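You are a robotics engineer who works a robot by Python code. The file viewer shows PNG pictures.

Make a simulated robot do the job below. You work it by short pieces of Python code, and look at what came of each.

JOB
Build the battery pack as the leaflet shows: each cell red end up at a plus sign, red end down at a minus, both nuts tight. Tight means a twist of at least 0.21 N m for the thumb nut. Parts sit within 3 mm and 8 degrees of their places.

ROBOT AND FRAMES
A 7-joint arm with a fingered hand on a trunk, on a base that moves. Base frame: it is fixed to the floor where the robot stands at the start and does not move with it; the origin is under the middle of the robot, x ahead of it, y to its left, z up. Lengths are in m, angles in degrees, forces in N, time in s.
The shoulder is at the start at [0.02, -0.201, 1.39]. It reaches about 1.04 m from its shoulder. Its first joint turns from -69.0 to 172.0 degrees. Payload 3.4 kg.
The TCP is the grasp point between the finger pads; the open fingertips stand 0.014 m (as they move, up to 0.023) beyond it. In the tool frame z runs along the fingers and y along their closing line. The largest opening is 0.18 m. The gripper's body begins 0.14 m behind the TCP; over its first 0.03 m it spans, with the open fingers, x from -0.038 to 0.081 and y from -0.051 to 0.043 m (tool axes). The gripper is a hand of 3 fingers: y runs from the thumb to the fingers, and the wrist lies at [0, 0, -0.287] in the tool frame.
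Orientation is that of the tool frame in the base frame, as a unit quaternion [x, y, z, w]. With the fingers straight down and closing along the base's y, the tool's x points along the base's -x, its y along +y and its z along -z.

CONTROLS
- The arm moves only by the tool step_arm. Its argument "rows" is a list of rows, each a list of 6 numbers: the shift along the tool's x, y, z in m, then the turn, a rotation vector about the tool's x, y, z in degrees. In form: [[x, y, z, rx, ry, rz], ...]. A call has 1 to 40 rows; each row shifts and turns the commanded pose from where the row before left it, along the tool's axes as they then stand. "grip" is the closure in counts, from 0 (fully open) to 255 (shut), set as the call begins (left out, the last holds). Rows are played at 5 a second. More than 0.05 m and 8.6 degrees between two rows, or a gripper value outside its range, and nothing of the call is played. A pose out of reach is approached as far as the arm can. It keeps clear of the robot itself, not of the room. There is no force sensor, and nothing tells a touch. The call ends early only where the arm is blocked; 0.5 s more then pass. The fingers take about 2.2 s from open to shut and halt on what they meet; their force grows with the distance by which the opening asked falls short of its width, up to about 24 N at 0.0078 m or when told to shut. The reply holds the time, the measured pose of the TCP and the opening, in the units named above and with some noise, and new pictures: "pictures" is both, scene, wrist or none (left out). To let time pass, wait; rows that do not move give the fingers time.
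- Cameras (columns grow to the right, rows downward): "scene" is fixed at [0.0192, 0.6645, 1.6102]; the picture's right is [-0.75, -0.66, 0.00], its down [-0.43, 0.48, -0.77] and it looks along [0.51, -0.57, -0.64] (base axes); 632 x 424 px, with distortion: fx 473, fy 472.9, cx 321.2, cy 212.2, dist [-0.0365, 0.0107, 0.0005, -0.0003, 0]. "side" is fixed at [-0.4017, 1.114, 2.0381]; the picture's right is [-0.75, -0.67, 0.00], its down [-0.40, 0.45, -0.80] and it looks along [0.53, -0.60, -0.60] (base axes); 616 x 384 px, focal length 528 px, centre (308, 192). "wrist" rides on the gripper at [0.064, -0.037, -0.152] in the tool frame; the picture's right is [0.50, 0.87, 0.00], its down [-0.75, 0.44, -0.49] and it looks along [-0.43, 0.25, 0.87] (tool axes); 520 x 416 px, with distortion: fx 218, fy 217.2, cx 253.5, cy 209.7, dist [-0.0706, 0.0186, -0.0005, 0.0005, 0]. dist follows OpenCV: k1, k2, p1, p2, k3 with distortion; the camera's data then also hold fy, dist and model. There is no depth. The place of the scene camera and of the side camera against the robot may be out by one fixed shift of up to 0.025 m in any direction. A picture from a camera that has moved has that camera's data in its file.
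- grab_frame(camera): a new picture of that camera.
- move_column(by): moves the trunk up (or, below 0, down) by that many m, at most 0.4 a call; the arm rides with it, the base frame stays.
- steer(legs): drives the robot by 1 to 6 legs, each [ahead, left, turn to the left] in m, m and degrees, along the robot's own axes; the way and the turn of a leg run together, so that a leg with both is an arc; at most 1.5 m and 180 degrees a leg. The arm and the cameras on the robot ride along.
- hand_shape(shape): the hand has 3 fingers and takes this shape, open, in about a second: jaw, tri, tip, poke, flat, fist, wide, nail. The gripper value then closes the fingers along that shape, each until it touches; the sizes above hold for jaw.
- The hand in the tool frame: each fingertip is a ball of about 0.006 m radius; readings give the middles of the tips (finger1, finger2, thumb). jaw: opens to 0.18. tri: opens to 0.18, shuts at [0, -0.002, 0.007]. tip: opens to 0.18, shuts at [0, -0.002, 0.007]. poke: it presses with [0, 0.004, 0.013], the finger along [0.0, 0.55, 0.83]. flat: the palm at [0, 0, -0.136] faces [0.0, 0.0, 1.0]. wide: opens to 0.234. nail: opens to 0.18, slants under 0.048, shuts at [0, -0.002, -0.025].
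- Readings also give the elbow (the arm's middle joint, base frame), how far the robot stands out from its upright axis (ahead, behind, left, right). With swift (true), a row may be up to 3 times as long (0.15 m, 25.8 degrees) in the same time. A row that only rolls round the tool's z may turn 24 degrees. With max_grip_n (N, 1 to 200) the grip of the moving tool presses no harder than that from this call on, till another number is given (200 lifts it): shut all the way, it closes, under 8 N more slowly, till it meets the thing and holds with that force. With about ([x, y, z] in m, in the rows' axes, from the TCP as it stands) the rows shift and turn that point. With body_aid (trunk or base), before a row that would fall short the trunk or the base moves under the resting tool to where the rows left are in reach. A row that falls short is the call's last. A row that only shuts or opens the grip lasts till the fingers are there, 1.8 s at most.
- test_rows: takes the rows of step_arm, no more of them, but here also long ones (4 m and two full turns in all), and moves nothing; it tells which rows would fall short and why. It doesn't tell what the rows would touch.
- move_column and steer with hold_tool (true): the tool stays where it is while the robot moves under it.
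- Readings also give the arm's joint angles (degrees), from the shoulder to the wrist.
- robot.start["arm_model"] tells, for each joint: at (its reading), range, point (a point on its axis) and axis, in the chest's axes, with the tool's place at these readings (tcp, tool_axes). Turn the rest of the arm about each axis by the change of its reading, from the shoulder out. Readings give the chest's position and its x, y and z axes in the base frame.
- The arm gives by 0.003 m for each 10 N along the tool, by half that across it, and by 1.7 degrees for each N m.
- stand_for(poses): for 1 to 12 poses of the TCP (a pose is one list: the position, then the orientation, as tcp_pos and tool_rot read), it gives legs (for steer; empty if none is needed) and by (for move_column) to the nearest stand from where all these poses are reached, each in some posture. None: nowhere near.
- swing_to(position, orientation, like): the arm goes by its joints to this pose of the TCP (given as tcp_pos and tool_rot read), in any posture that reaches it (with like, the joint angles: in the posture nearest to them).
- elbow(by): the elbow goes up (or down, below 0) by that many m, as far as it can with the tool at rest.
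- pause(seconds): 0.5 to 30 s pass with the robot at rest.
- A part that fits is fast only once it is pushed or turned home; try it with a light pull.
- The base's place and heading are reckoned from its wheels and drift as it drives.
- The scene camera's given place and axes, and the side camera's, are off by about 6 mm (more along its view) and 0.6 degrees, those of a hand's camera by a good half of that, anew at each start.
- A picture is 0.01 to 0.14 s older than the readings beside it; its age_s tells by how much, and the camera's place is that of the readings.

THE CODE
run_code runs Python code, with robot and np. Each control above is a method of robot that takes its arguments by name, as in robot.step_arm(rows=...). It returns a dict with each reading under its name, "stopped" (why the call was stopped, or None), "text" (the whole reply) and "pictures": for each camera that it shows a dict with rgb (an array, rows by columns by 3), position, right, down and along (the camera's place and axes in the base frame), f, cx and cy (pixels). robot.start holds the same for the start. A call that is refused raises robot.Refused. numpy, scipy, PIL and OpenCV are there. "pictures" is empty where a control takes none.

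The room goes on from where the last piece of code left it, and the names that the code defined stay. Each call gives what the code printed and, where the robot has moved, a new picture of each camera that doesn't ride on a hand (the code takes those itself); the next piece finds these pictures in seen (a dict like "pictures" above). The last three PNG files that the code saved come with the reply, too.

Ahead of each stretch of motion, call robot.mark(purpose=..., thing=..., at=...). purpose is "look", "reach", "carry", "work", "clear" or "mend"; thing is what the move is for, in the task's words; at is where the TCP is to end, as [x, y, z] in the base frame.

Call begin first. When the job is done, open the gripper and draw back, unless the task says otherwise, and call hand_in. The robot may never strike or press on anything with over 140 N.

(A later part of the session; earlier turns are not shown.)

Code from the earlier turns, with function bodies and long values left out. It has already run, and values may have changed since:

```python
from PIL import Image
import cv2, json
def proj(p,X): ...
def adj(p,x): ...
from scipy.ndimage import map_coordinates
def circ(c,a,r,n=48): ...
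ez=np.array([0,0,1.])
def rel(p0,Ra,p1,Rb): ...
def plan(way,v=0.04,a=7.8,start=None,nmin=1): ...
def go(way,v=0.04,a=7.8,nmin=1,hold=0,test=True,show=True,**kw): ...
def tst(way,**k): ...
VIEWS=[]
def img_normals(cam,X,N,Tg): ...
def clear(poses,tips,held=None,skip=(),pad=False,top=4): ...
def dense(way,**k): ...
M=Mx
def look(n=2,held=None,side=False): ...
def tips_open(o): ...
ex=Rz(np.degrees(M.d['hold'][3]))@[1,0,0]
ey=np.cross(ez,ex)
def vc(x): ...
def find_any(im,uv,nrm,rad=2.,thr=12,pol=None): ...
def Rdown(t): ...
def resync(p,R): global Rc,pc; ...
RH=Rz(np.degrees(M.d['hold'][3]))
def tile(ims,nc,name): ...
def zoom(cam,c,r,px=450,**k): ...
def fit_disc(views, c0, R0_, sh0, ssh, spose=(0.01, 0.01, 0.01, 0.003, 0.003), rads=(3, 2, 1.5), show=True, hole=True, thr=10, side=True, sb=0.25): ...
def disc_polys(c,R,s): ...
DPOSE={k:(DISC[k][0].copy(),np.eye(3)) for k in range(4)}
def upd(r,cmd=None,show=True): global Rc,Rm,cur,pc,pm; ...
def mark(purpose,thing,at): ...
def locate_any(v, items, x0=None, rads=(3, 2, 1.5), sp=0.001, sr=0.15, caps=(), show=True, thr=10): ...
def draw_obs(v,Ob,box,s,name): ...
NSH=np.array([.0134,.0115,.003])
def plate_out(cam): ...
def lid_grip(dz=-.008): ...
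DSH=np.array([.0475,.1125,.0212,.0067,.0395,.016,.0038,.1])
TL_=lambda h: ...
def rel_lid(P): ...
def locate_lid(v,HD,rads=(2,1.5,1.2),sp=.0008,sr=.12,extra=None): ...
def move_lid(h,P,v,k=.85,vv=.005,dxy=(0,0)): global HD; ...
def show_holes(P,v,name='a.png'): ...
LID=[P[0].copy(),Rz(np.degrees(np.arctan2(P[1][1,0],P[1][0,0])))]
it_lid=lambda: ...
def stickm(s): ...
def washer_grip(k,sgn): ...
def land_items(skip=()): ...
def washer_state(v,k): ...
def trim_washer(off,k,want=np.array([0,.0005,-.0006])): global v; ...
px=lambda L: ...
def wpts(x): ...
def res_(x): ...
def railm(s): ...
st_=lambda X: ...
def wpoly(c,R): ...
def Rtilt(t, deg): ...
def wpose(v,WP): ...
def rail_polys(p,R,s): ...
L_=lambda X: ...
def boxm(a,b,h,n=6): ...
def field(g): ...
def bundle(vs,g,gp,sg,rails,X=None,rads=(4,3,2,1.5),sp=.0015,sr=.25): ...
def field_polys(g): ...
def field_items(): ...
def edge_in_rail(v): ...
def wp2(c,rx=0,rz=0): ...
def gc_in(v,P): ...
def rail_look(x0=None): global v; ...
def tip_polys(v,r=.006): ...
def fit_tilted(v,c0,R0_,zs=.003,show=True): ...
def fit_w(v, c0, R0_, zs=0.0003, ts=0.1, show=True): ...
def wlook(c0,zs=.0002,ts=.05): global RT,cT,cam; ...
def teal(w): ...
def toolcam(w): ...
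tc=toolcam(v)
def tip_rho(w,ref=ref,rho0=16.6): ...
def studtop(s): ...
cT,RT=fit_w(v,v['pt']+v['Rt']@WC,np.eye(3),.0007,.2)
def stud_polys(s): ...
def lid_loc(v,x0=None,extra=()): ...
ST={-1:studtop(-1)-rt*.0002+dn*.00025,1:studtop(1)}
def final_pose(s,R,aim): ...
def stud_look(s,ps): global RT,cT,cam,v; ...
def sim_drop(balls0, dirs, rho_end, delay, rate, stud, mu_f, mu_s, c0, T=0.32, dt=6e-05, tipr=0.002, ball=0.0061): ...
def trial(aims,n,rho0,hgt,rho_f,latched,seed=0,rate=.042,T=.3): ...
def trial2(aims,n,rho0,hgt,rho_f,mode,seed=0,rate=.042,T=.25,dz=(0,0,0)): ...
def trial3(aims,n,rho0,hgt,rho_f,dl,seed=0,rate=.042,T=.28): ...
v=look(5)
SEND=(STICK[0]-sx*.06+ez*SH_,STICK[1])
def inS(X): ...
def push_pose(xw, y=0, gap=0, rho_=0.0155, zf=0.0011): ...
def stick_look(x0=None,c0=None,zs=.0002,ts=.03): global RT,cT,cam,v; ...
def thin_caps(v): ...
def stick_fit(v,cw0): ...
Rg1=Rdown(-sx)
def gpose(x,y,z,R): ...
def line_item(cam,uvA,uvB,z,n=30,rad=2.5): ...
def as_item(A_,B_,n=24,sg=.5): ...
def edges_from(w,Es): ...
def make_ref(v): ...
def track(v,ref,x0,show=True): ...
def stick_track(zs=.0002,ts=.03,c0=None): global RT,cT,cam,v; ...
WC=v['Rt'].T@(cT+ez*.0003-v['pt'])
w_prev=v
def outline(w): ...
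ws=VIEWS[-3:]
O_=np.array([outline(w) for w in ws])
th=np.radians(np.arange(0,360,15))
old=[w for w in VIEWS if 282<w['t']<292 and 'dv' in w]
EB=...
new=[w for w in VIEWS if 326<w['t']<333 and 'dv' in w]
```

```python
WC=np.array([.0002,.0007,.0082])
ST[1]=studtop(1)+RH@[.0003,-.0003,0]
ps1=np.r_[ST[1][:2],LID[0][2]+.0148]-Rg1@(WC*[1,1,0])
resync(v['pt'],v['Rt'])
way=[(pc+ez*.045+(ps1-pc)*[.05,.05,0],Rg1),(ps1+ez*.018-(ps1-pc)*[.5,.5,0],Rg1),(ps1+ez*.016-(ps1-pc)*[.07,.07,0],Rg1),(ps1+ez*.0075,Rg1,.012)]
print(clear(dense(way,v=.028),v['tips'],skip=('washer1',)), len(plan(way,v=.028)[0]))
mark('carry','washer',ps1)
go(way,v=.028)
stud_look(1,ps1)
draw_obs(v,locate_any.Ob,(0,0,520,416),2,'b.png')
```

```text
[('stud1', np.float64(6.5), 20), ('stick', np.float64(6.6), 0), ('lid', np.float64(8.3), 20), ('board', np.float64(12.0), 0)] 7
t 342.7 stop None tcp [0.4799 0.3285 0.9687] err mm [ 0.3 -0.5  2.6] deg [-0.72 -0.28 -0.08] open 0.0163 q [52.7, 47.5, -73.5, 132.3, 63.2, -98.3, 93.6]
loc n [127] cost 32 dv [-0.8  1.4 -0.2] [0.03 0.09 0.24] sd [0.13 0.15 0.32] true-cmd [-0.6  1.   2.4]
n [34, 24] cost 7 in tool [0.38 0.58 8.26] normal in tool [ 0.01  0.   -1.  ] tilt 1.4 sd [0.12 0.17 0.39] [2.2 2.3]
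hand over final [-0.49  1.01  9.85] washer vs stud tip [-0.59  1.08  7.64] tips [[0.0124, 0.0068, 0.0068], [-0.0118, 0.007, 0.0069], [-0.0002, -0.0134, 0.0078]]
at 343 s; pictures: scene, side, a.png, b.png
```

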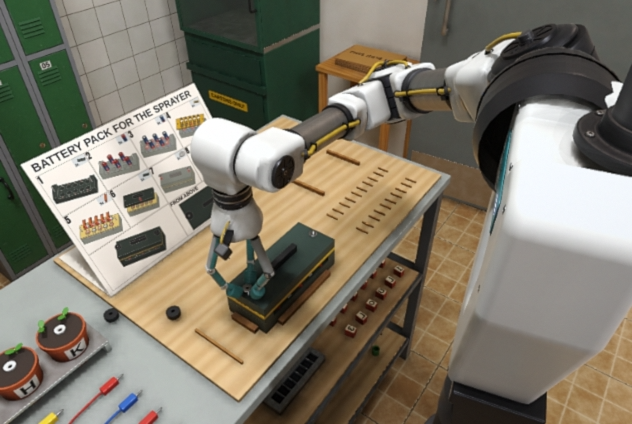

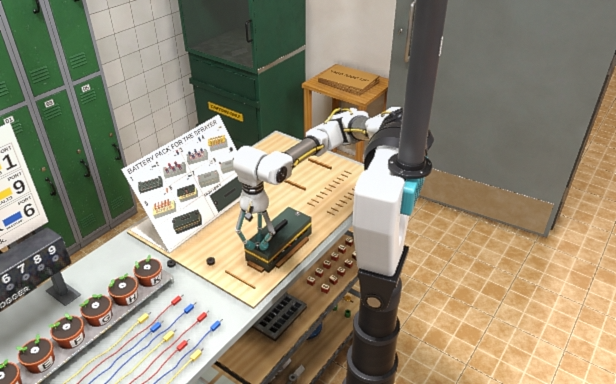

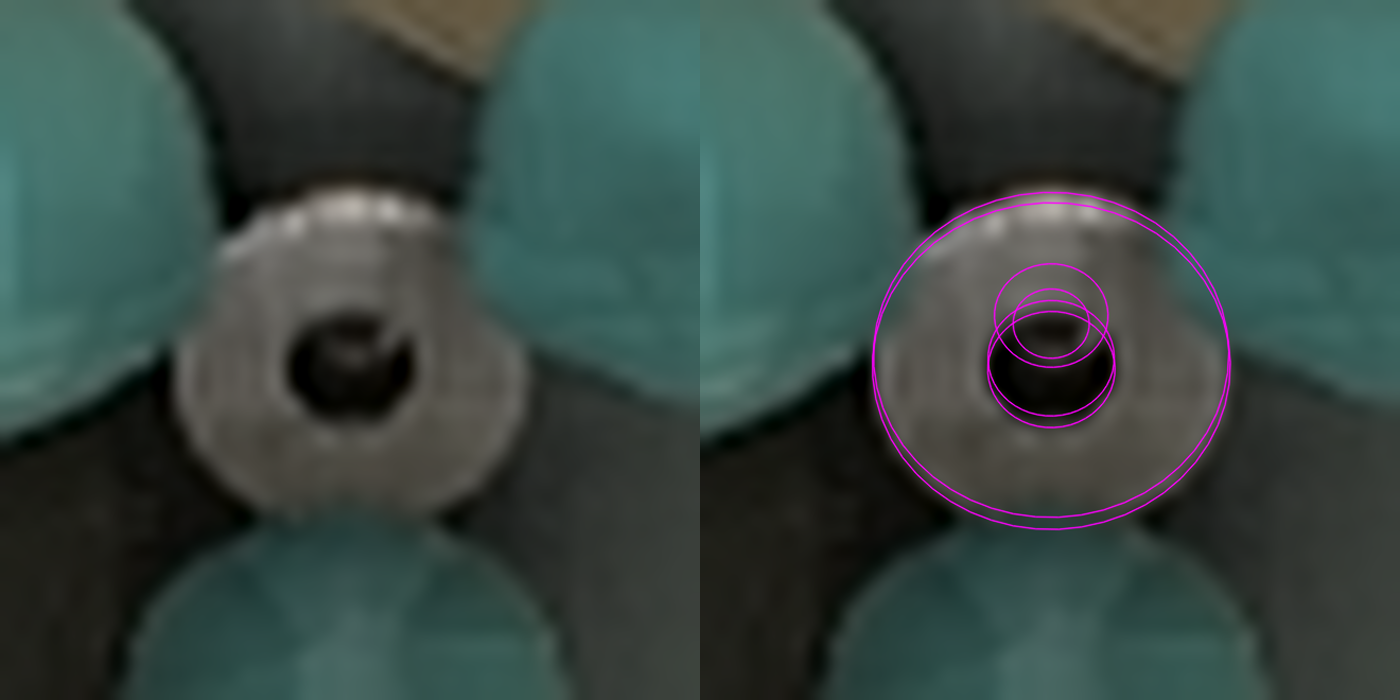

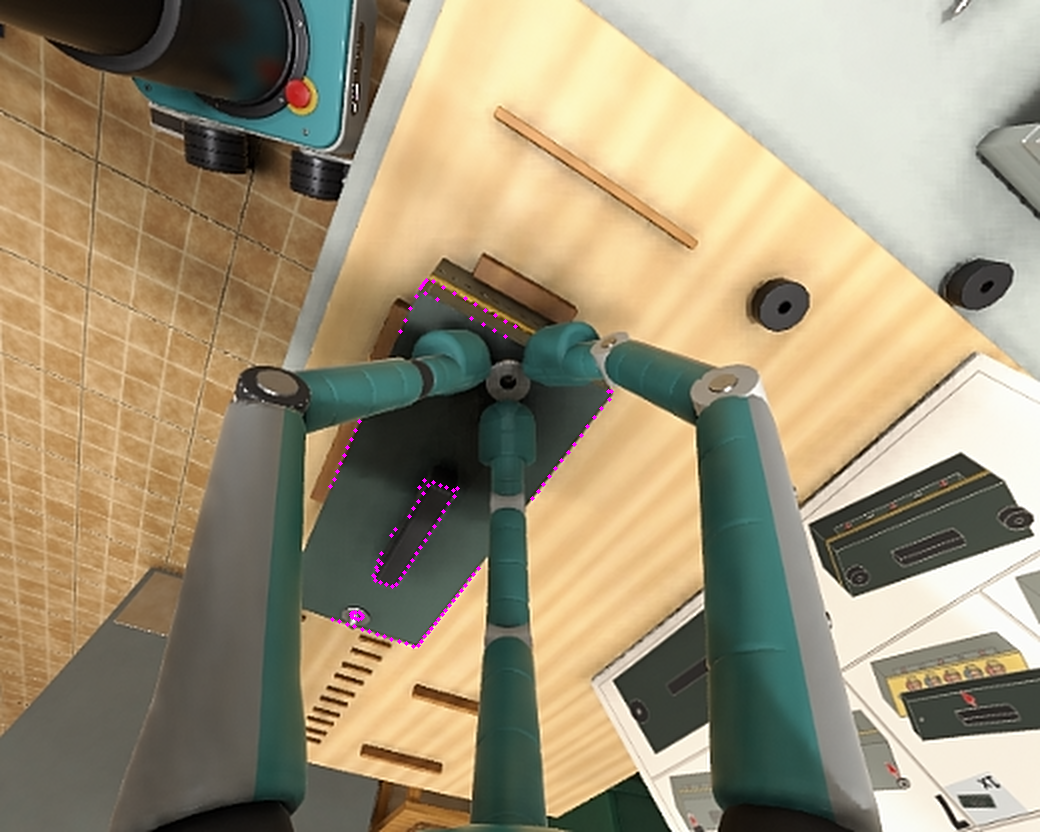

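```python
resync(v['pt'],v['Rt'])
d=ST[1]+ez*.002-cT
go([(pc+d*[1,1,.5],Rc),(pc+d,Rc)],v=.004)
stud_look(1,ps1)
```

```text
t 343.8 stop None tcp [0.4795 0.329  0.9629] err mm [-0.2  0.1  0. ] deg [-0.19 -0.09 -0.24] open 0.0157 q [52.2, 47.6, -73.9, 132.0, 62.5, -97.9, 93.4]
loc n [124] cost 30 dv [-0.5 -0.3 -0.1] [ 0.17 -0.03  0.24] sd [0.13 0.14 0.31] true-cmd [-0.8 -0.2 -0.1]
n [34, 24] cost 10 in tool [0.43 0.59 8.29] normal in tool [ 0.03  0.05 -1.  ] tilt 3.6 sd [0.12 0.17 0.39] [2.4 2.1]
hand over final [-0.7  -0.21  4.16] washer vs stud tip [-0.78 -0.09  1.92] tips [[0.0129, 0.007, 0.0081], [-0.0123, 0.0054, 0.0068], [-0.0002, -0.0134, 0.0078]]
at 344 s; pictures: scene, side, a.png
```

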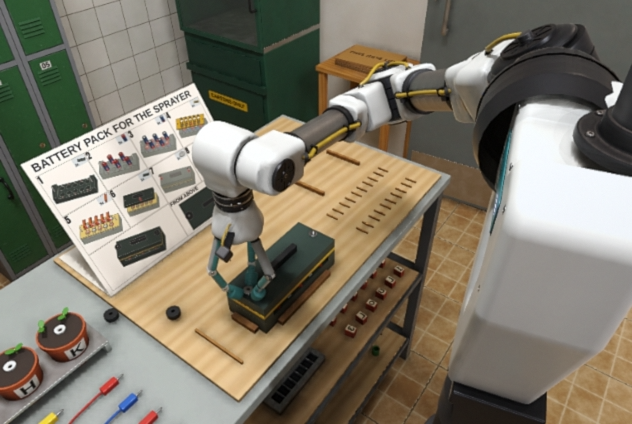

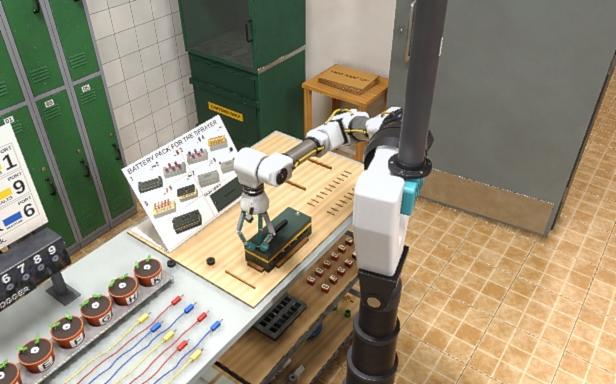

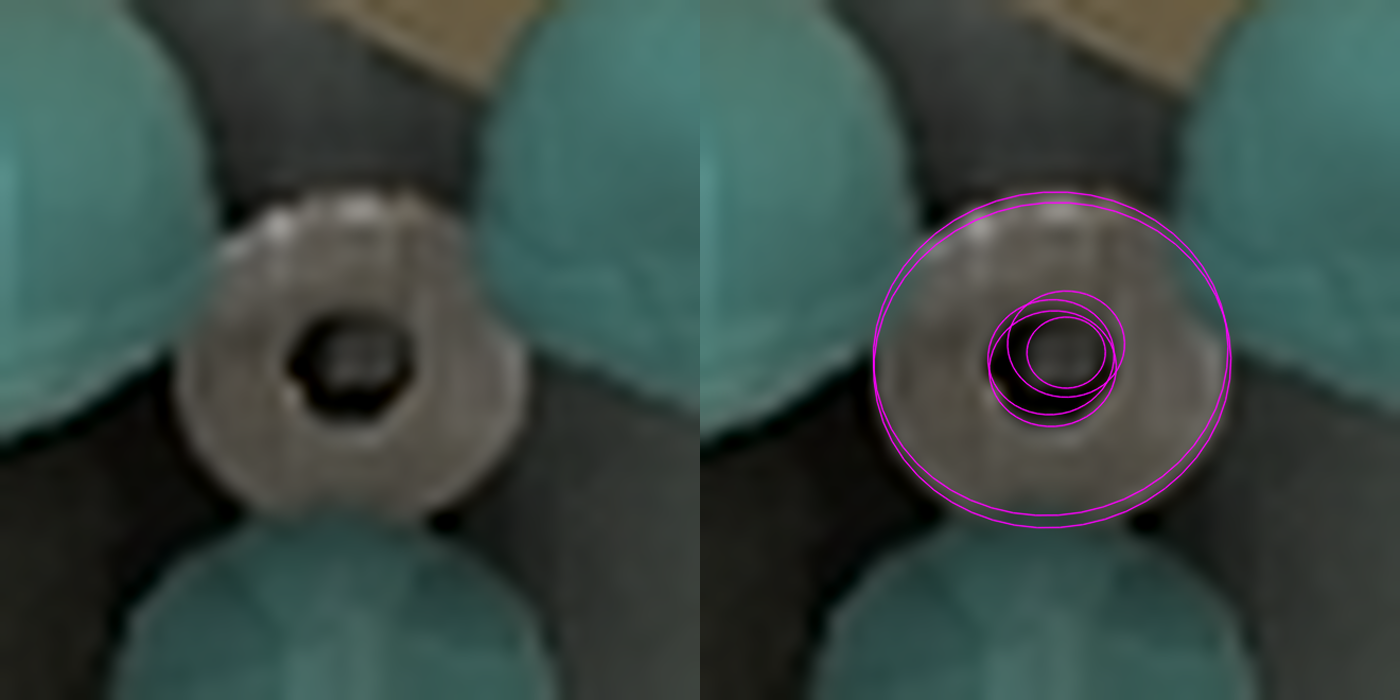

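```python
resync(v['pt'],v['Rt'])
d=RH@np.array([.0006,.0001,-.004])
go([(pc+d*[1,1,.15],Rc),(pc+d,Rc)],v=.0016)
stud_look(1,ps1)
```

```text
t 344.9 stop None tcp [0.4804 0.3284 0.9582] err mm [ 0.9 -0.4 -0.6] deg [-0.17  0.03 -0.24] open 0.0163 q [51.8, 47.6, -74.1, 131.7, 62.0, -97.4, 93.1]
loc n [121] cost 29 dv [-1.  -0.   0.7] [ 0.11 -0.08  0.22] sd [0.12 0.14 0.3 ] true-cmd [-0.2 -0.4  0.1]
n [35, 17] cost 13 in tool [0.17 0.69 8.2 ] normal in tool [-0.03 -0.04 -1.  ] tilt 2.9 sd [0.13 0.17 0.39] [2.2 2.3]
hand over final [-0.3  -0.54  0.22] washer vs stud tip [-0.28 -0.68 -1.94] tips [[0.0133, 0.0072, 0.0072], [-0.0119, 0.0067, 0.0072], [-0.0002, -0.0134, 0.0078]]
at 345 s; pictures: scene, side, a.png
```

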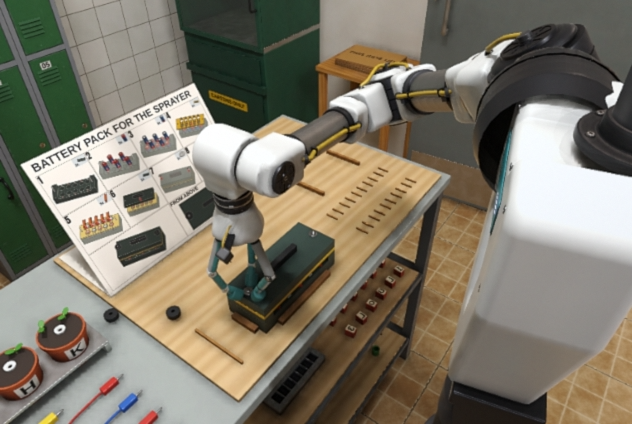

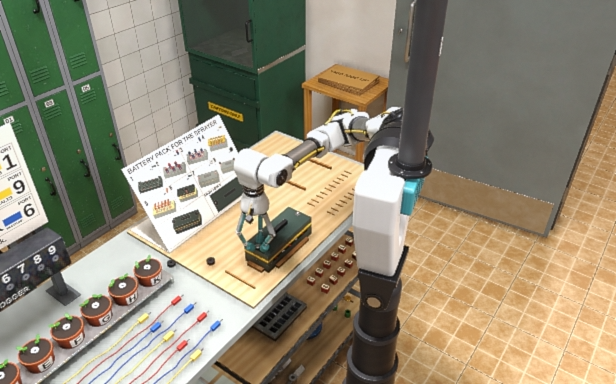

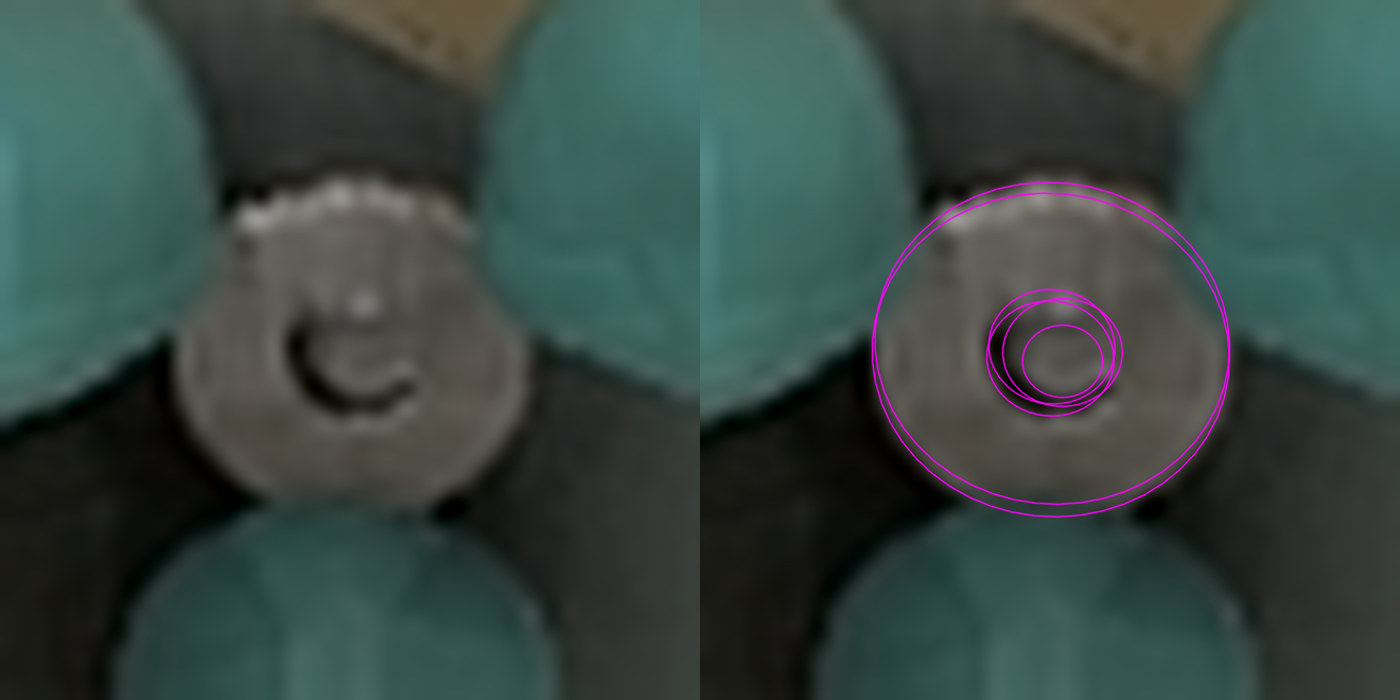

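```python
resync(v['pt'],v['Rt'])
mark('clear','washer',pc+ez*.02)
ups=(0,0,.002,.008,.01)
r=upd(robot.step_arm(rows=[rel(pc,Rc,pc+ez*d,Rc) for d in ups],grip=196,max_grip_n=10),(pc+ez*sum(ups),Rc))
DPOSE.pop(1,None)
v=look(5); locate_any(v,[it_lid()],thr=8,sp=.0015,sr=.2,rads=(3,2,1.5,1.3)); cam=vc(v)
cs=np.r_[ST[1][:2],LID[0][2]+.00075]
cT,RT=fit_w(v,cs,np.eye(3),.0003,.1); print(np.round(RH.T@(cT-cs)*1e3,2))
sp=[circ(ST[1],ez,.002),circ(ST[1]-ez*.001,ez,.003)]
tile([zoom(cam,cs,.02,700,gamma=.8),zoom(cam,cs,.02,700,polys=wpoly(cT,RT)+sp,gamma=.8)],2,'a.png')
Image.fromarray(cv2.resize(v['w']['rgb'],None,fx=3,fy=3,interpolation=cv2.INTER_CUBIC)).save('b.png')
```

```text
t 347.3 stop None tcp [0.4807 0.3281 0.9775] err mm [ 1.3 -0.3 -1.4] deg [-0.1  -0.08 -0.22] open 0.0407 q [53.3, 47.8, -72.6, 133.0, 64.5, -99.2, 93.8]
loc n [145] cost 30 dv [-1.  -0.1 -0.1] [0.12 0.07 0.15] sd [0.15 0.14 0.34] true-cmd [ 0.3 -0.4 -1.5]
n [48, 24] cost 8 in tool [ 1.6   0.52 32.79] normal in tool [-0.02  0.03 -1.  ] tilt 1.5 sd [0.09 0.12 0.3 ] [2.  2.1]
[-0.  0. -0.]
at 347 s; pictures: scene, side, a.png, b.png
```

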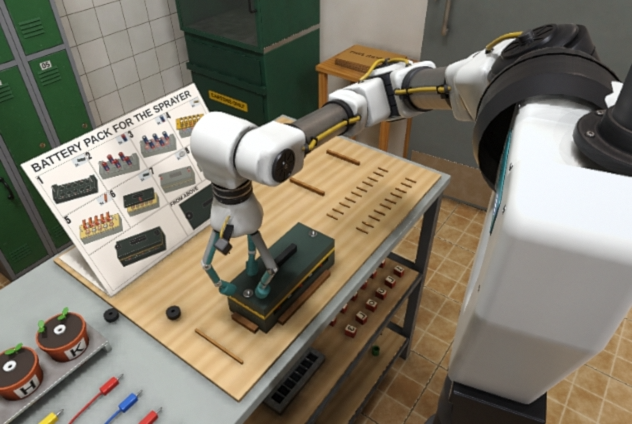

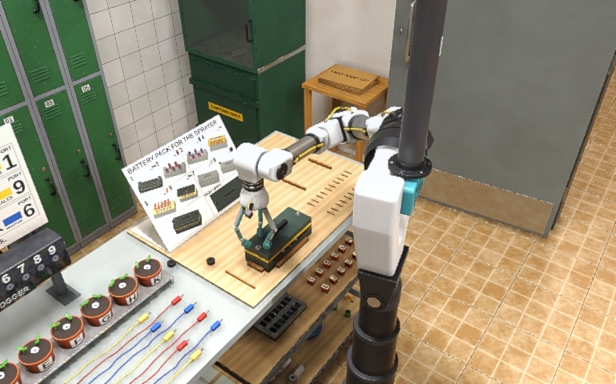

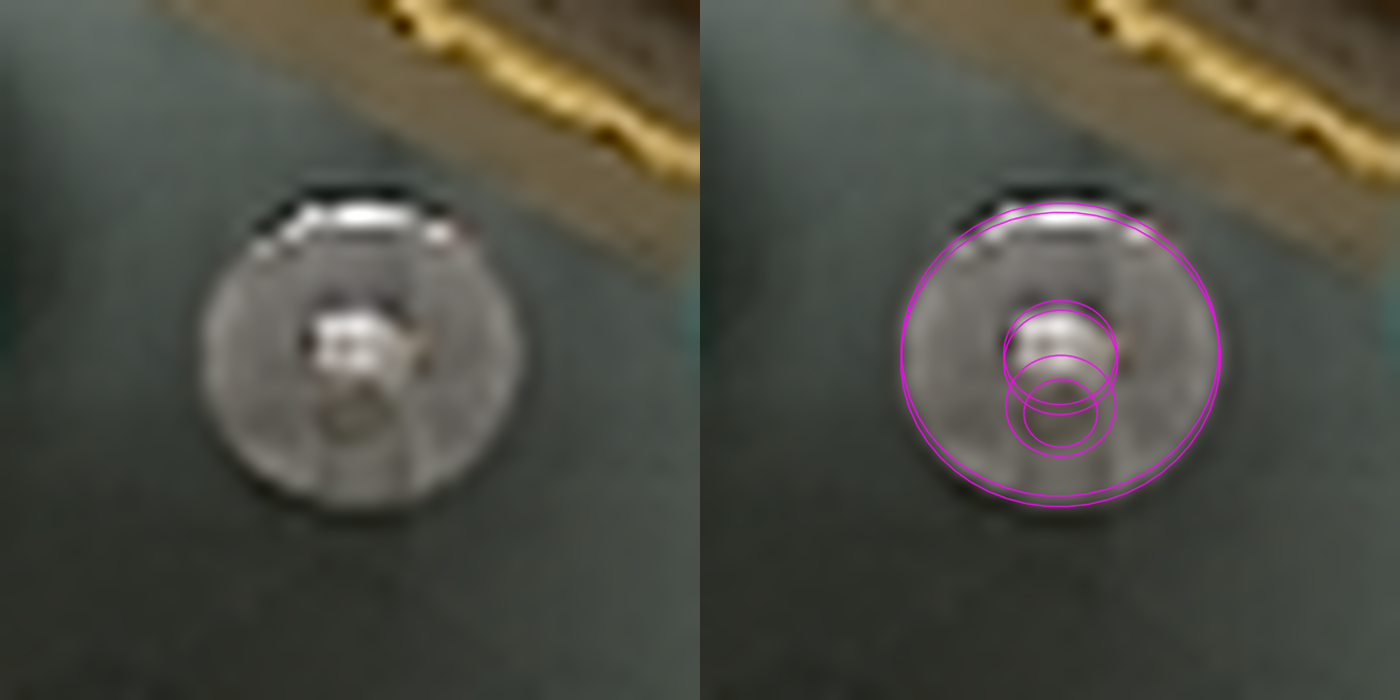

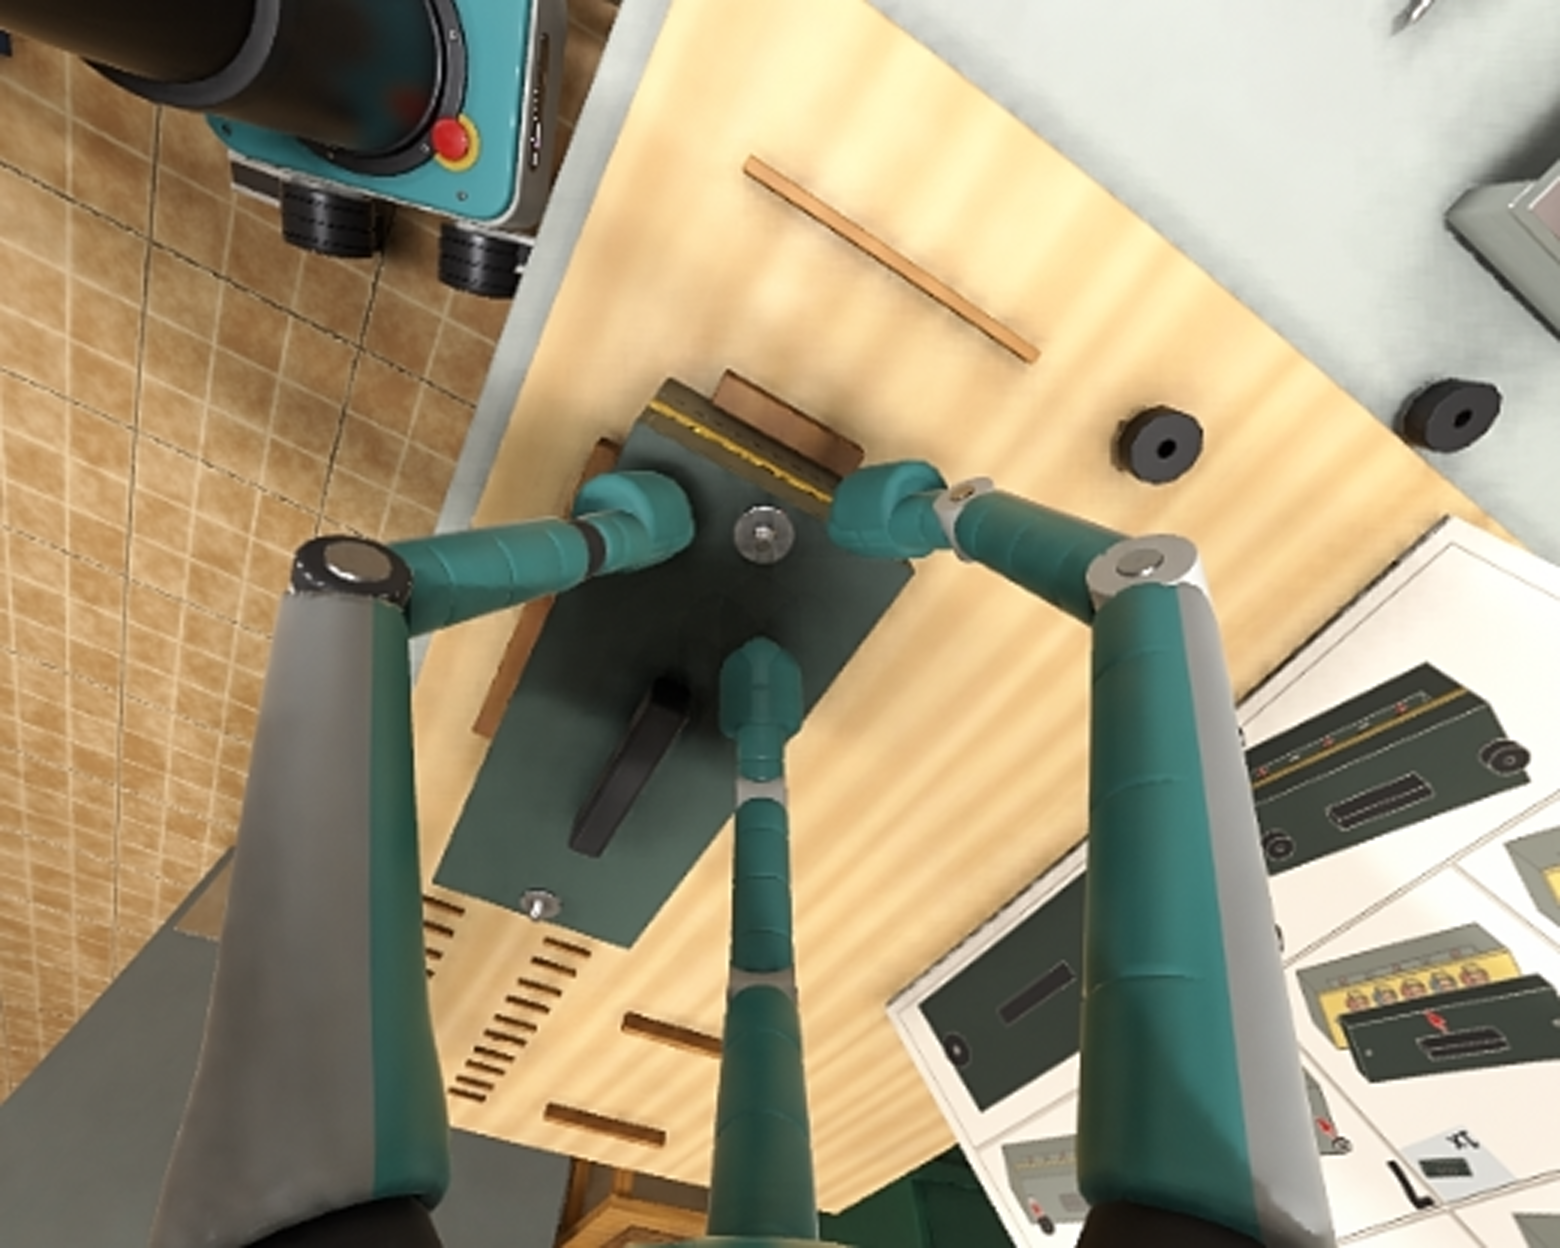

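```python
print(NSH,DPOSE,cur['joint angles'],cur['joints allow a turn about the tool\'s z of'] if 'joints allow a turn about the tool\'s z of' in cur else list(cur))
def Ryaw(deg): return Rdown(np.cos(np.radians(deg))*ex+np.sin(np.radians(deg))*ey)   # thumb direction from +ex
resync(v['pt'],v['Rt'])
GCn=np.array([0,-.0002,.0078])
def nut_grip(k,R,dep=.0055): return DPOSE[k][0]-ez*dep-R@GCn
for yaw in (300,310,320):
    Rn=Ryaw(yaw); pn=nut_grip(2,Rn)
    way=[(pc+ez*.008+(pn-pc)*[.15,.15,0],Ryaw(180+(yaw-180)*.2)),(np.r_[(pc+(pn-pc)*.7)[:2],pc[2]-.01],Ryaw(180+(yaw-180)*.65)),(pn+ez*.03,Ryaw(yaw-10)),(pn+ez*.006,Rn,.015)]
    t=tst(way,v=.035); print(clear(dense(way,v=.035),tips_open(.041),top=5))
print(t['text'])
# the nuts in the last pictures
ims=[]
for k in (2,3):
    for w in (VIEWS[-1],old[0]): ims.append(zoom(vc(w),DPOSE[k][0]-ez*.005,.025,450,gamma=.55,polys=disc_polys(*DPOSE[k],NSH)))
    ims.append(zoom(adj(v['s'],M.d['sc']),DPOSE[k][0]-ez*.005,.025,450,gamma=.55))
tile(ims,3,'a.png')
```

```text
[0.0134 0.0115 0.003 ] {2: (array([0.5965, 0.426 , 0.8877]), array([[1., 0., 0.],
       [0., 1., 0.],
       [0., 0., 1.]])), 3: (array([0.6925, 0.5062, 0.8756]), array([[1., 0., 0.],
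       [0., 1., 0.],
       [0., 0., 1.]]))} [53.3, 47.8, -72.6, 133.0, 64.5, -99.2, 93.8] [80.0, -270.0]
16 every row is in reach
[('nut2', np.float64(7.0), 47), ('board', np.float64(10.4), 47), ('stud1', np.float64(19.2), 12), ('lid', np.float64(20.8), 23), ('table', np.float64(22.4), 47)]
17 every row is in reach
[('nut2', np.float64(7.0), 50), ('board', np.float64(10.4), 50), ('stud1', np.float64(19.2), 13), ('lid', np.float64(20.7), 24), ('table', np.float64(22.4), 50)]
19 every row is in reach
[('nut2', np.float64(7.0), 56), ('board', np.float64(10.4), 56), ('stud1', np.float64(19.3), 14), ('lid', np.float64(20.9), 0), ('table', np.float64(22.4), 56)]
every row is in reach
fingertips at the last pose, as now bent (base frame): [[0.573, 0.409, 0.889], [0.601, 0.447, 0.889], [0.62, 0.406, 0.889]]
at 347 s; pictures: scene, side, a.png
```

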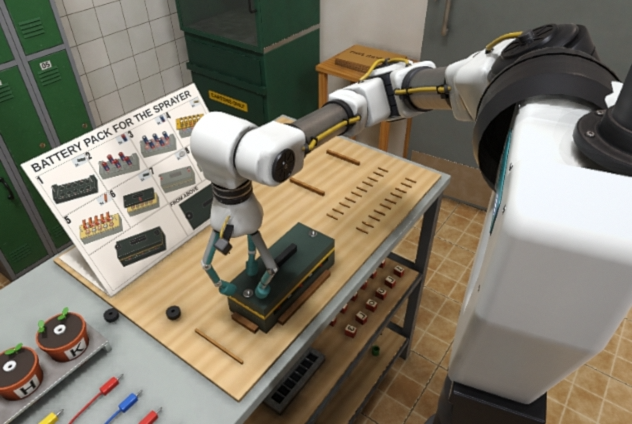

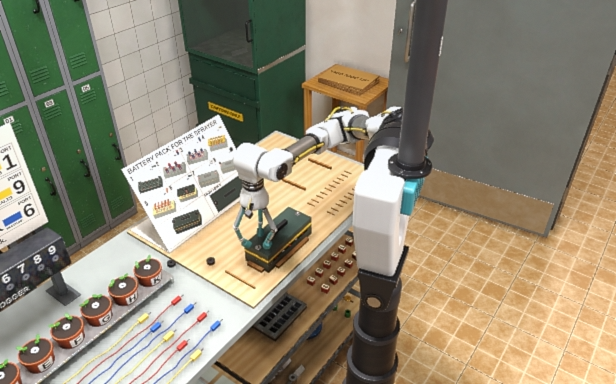

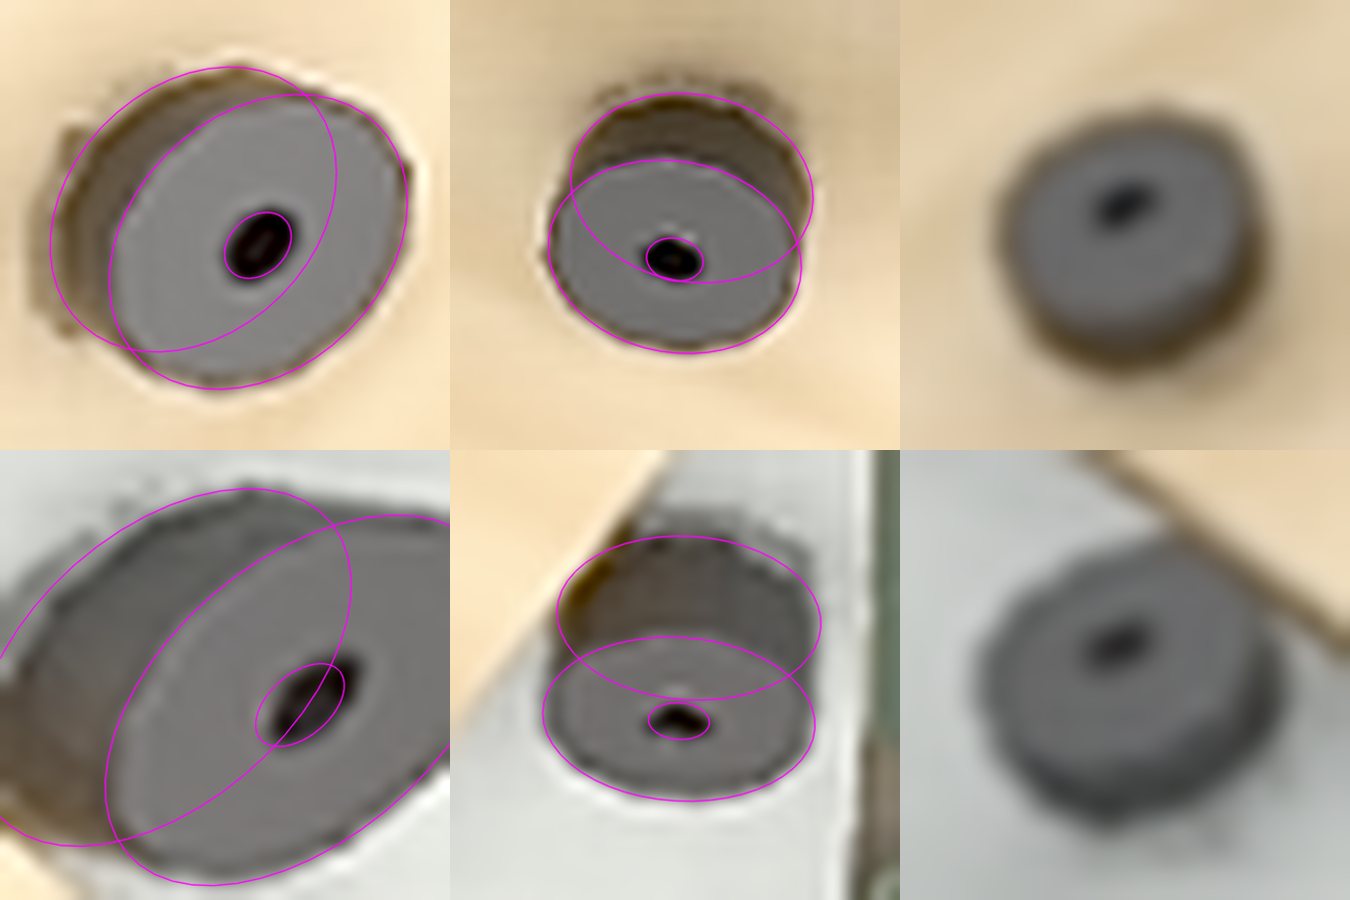

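```python
yaw=310; Rn=Ryaw(yaw); pn=nut_grip(2,Rn)
way=[(pc+ez*.008+(pn-pc)*[.15,.15,0],Ryaw(180+(yaw-180)*.2)),(np.r_[(pc+(pn-pc)*.7)[:2],pc[2]-.01],Ryaw(180+(yaw-180)*.65)),(pn+ez*.03,Ryaw(yaw-10)),(pn+ez*.006,Rn,.015)]
mark('reach','thumb nut',pn)
go(way,v=.035,hold=1)
def nut_fit(v,c0,zs=.0003,ts=.01,show=True):
    return fit_disc([(vc(v),thin_caps(v))],c0,np.eye(3),NSH,np.array([.0002,.0003,.0002]),spose=(.003,.003,zs,ts,ts),rads=(3,2,1.5),show=show,thr=7)
v=look(5); locate_any(v,land_items(),thr=8,sp=.0015,sr=.2,rads=(4,3,2,1.5)); cam=vc(v)
cN,RN,sN=nut_fit(v,DPOSE[2][0])
print('nut top in tool',np.round(v['Rt'].T@(cN-v['pt'])*1e3,2))
tile([zoom(cam,cN,.035,700,gamma=.6),zoom(cam,cN,.035,700,gamma=.6,polys=disc_polys(cN,RN,sN))],2,'a.png')
draw_obs(v,locate_any.Ob,(0,0,520,416),2,'b.png')
```

```text
t 351.3 stop None tcp [0.5973 0.4278 0.8971] err mm [1.  1.6 1.1] deg [ 0.15 -0.06 -0.01] open 0.0407 q [65.4, 31.8, -88.4, 99.0, 67.0, -82.1, -47.5]
loc n [14, 25, 27, 71] cost 17 dv [-0.7 -0.1 -0.3] [0.12 0.15 0.01] sd [0.1  0.08 0.17] true-cmd [0.3 1.4 0.8]
n [53] cost 21 c [0.5965 0.4259 0.8877] tilt [0.1 0.3] shape [13.48 11.49  3.19] sd [0.08 0.15 0.3  9.04 8.74 0.15 0.29 0.15] b [0.09 0.24]
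nut top in tool [ 1.38 -1.09  9.05]
at 351 s; pictures: scene, side, a.png, b.png
```

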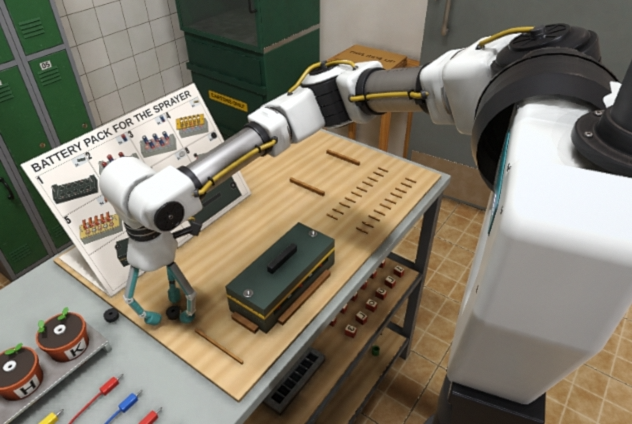

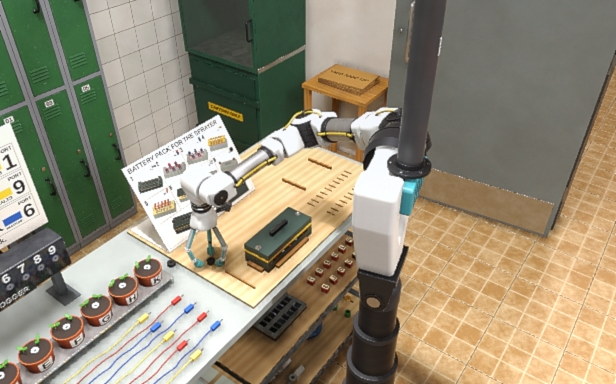

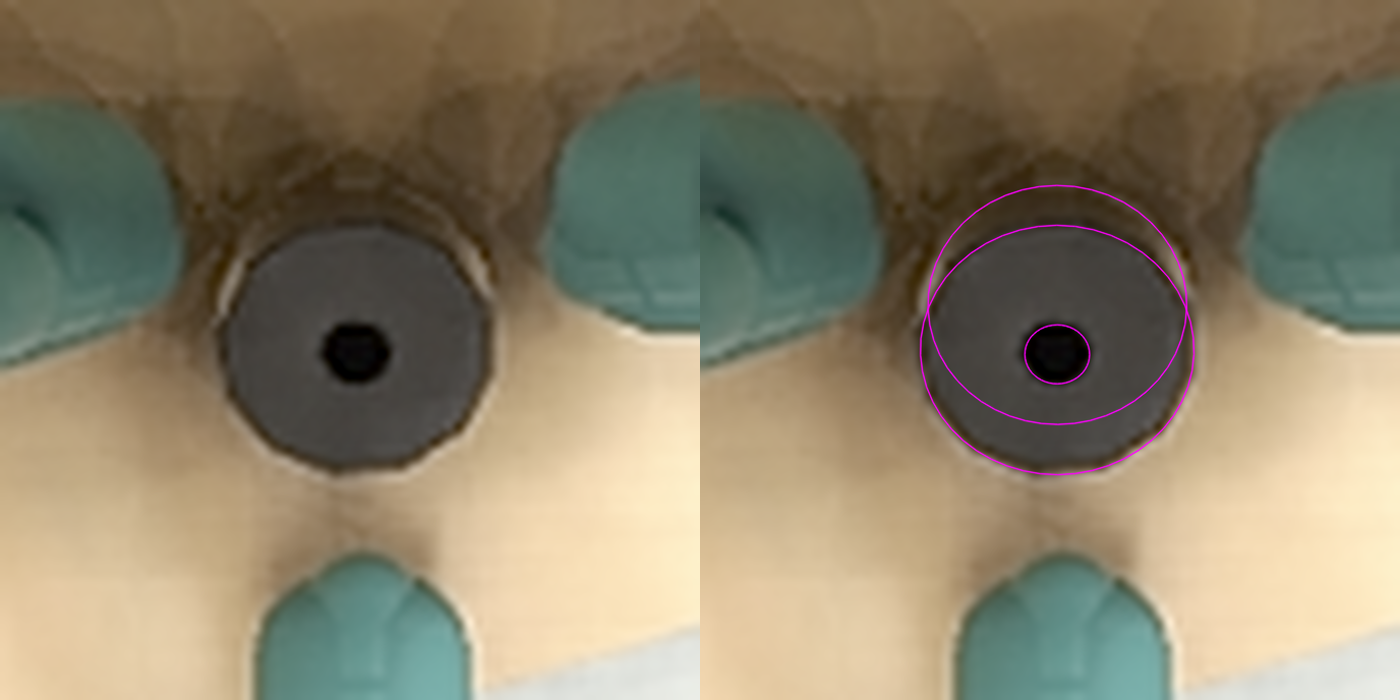

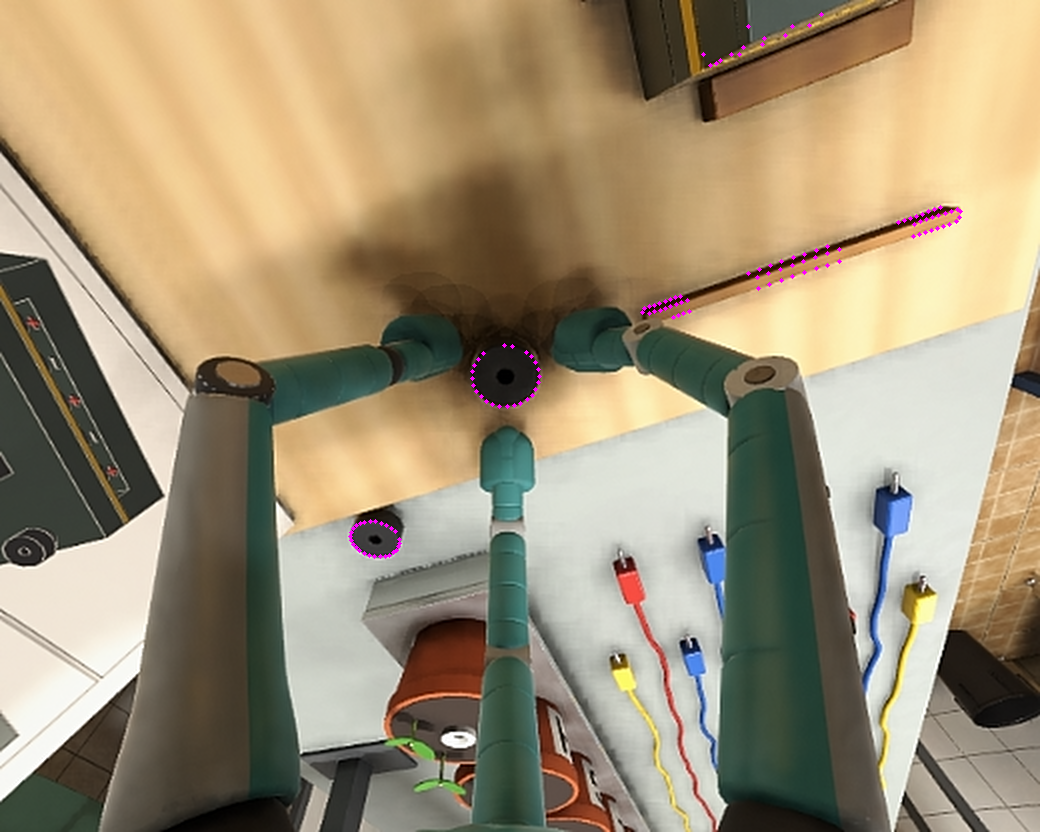

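```python
resync(v['pt'],v['Rt'])
pn=cN-Rn@np.array([0,-.0002,.0022])
mark('reach','thumb nut',pn)
go([(pn,Rn)],v=.004)
r=upd(robot.step_arm(rows=[[0]*6],grip=240,max_grip_n=8),(pc,Rc)); print(r['fingertips'])
v=look(5); locate_any(v,land_items(skip=[2]),x0=VIEWS[-2]['dv']*.5,thr=8,sp=.0015,sr=.2,rads=(3,2,1.5)); cam=vc(v)
cN,RN,sN=nut_fit(v,cN,zs=.0007,ts=.04)
print('nut top in tool',np.round(v['Rt'].T@(cN-v['pt'])*1e3,2))
tile([zoom(cam,cN,.035,700,gamma=.6),zoom(cam,cN,.035,700,gamma=.6,polys=disc_polys(cN,RN,sN)+tip_polys(v))],2,'a.png')
```

```text
t 352.0 stop None tcp [0.5986 0.4247 0.8895] err mm [ 2.3 -1.4 -0.4] deg [-0.12 -0.3   0.2 ] open 0.0407 q [64.8, 31.8, -88.8, 98.6, 66.1, -81.6, -47.5]
t 353.5 stop None tcp [0.5986 0.4246 0.8894] err mm [ 2.3 -1.5 -0.5] deg [-0.08 -0.41  0.2 ] open 0.0226 q [64.8, 31.8, -88.9, 98.6, 66.1, -81.6, -47.4]
[[0.0153, 0.0085, 0.0065], [-0.016, 0.0093, 0.0068], [0.0002, -0.0155, 0.0069]]
loc n [13, 27, 74] cost 16 dv [-1.9  0.1 -1.2] [0.13 0.1  0.03] sd [0.16 0.08 0.2 ] true-cmd [ 0.4 -1.4 -1.7]
n [40] cost 10 c [0.5956 0.4274 0.888 ] tilt [-0.9  3.7] shape [13.51 11.63  3.24] sd [ 0.11  0.33  0.68 16.77 19.86  0.15  0.27  0.15] b [0.15 0.31]
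nut top in tool [-1.13  2.66  0.21]
at 354 s; pictures: scene, side, a.png
```

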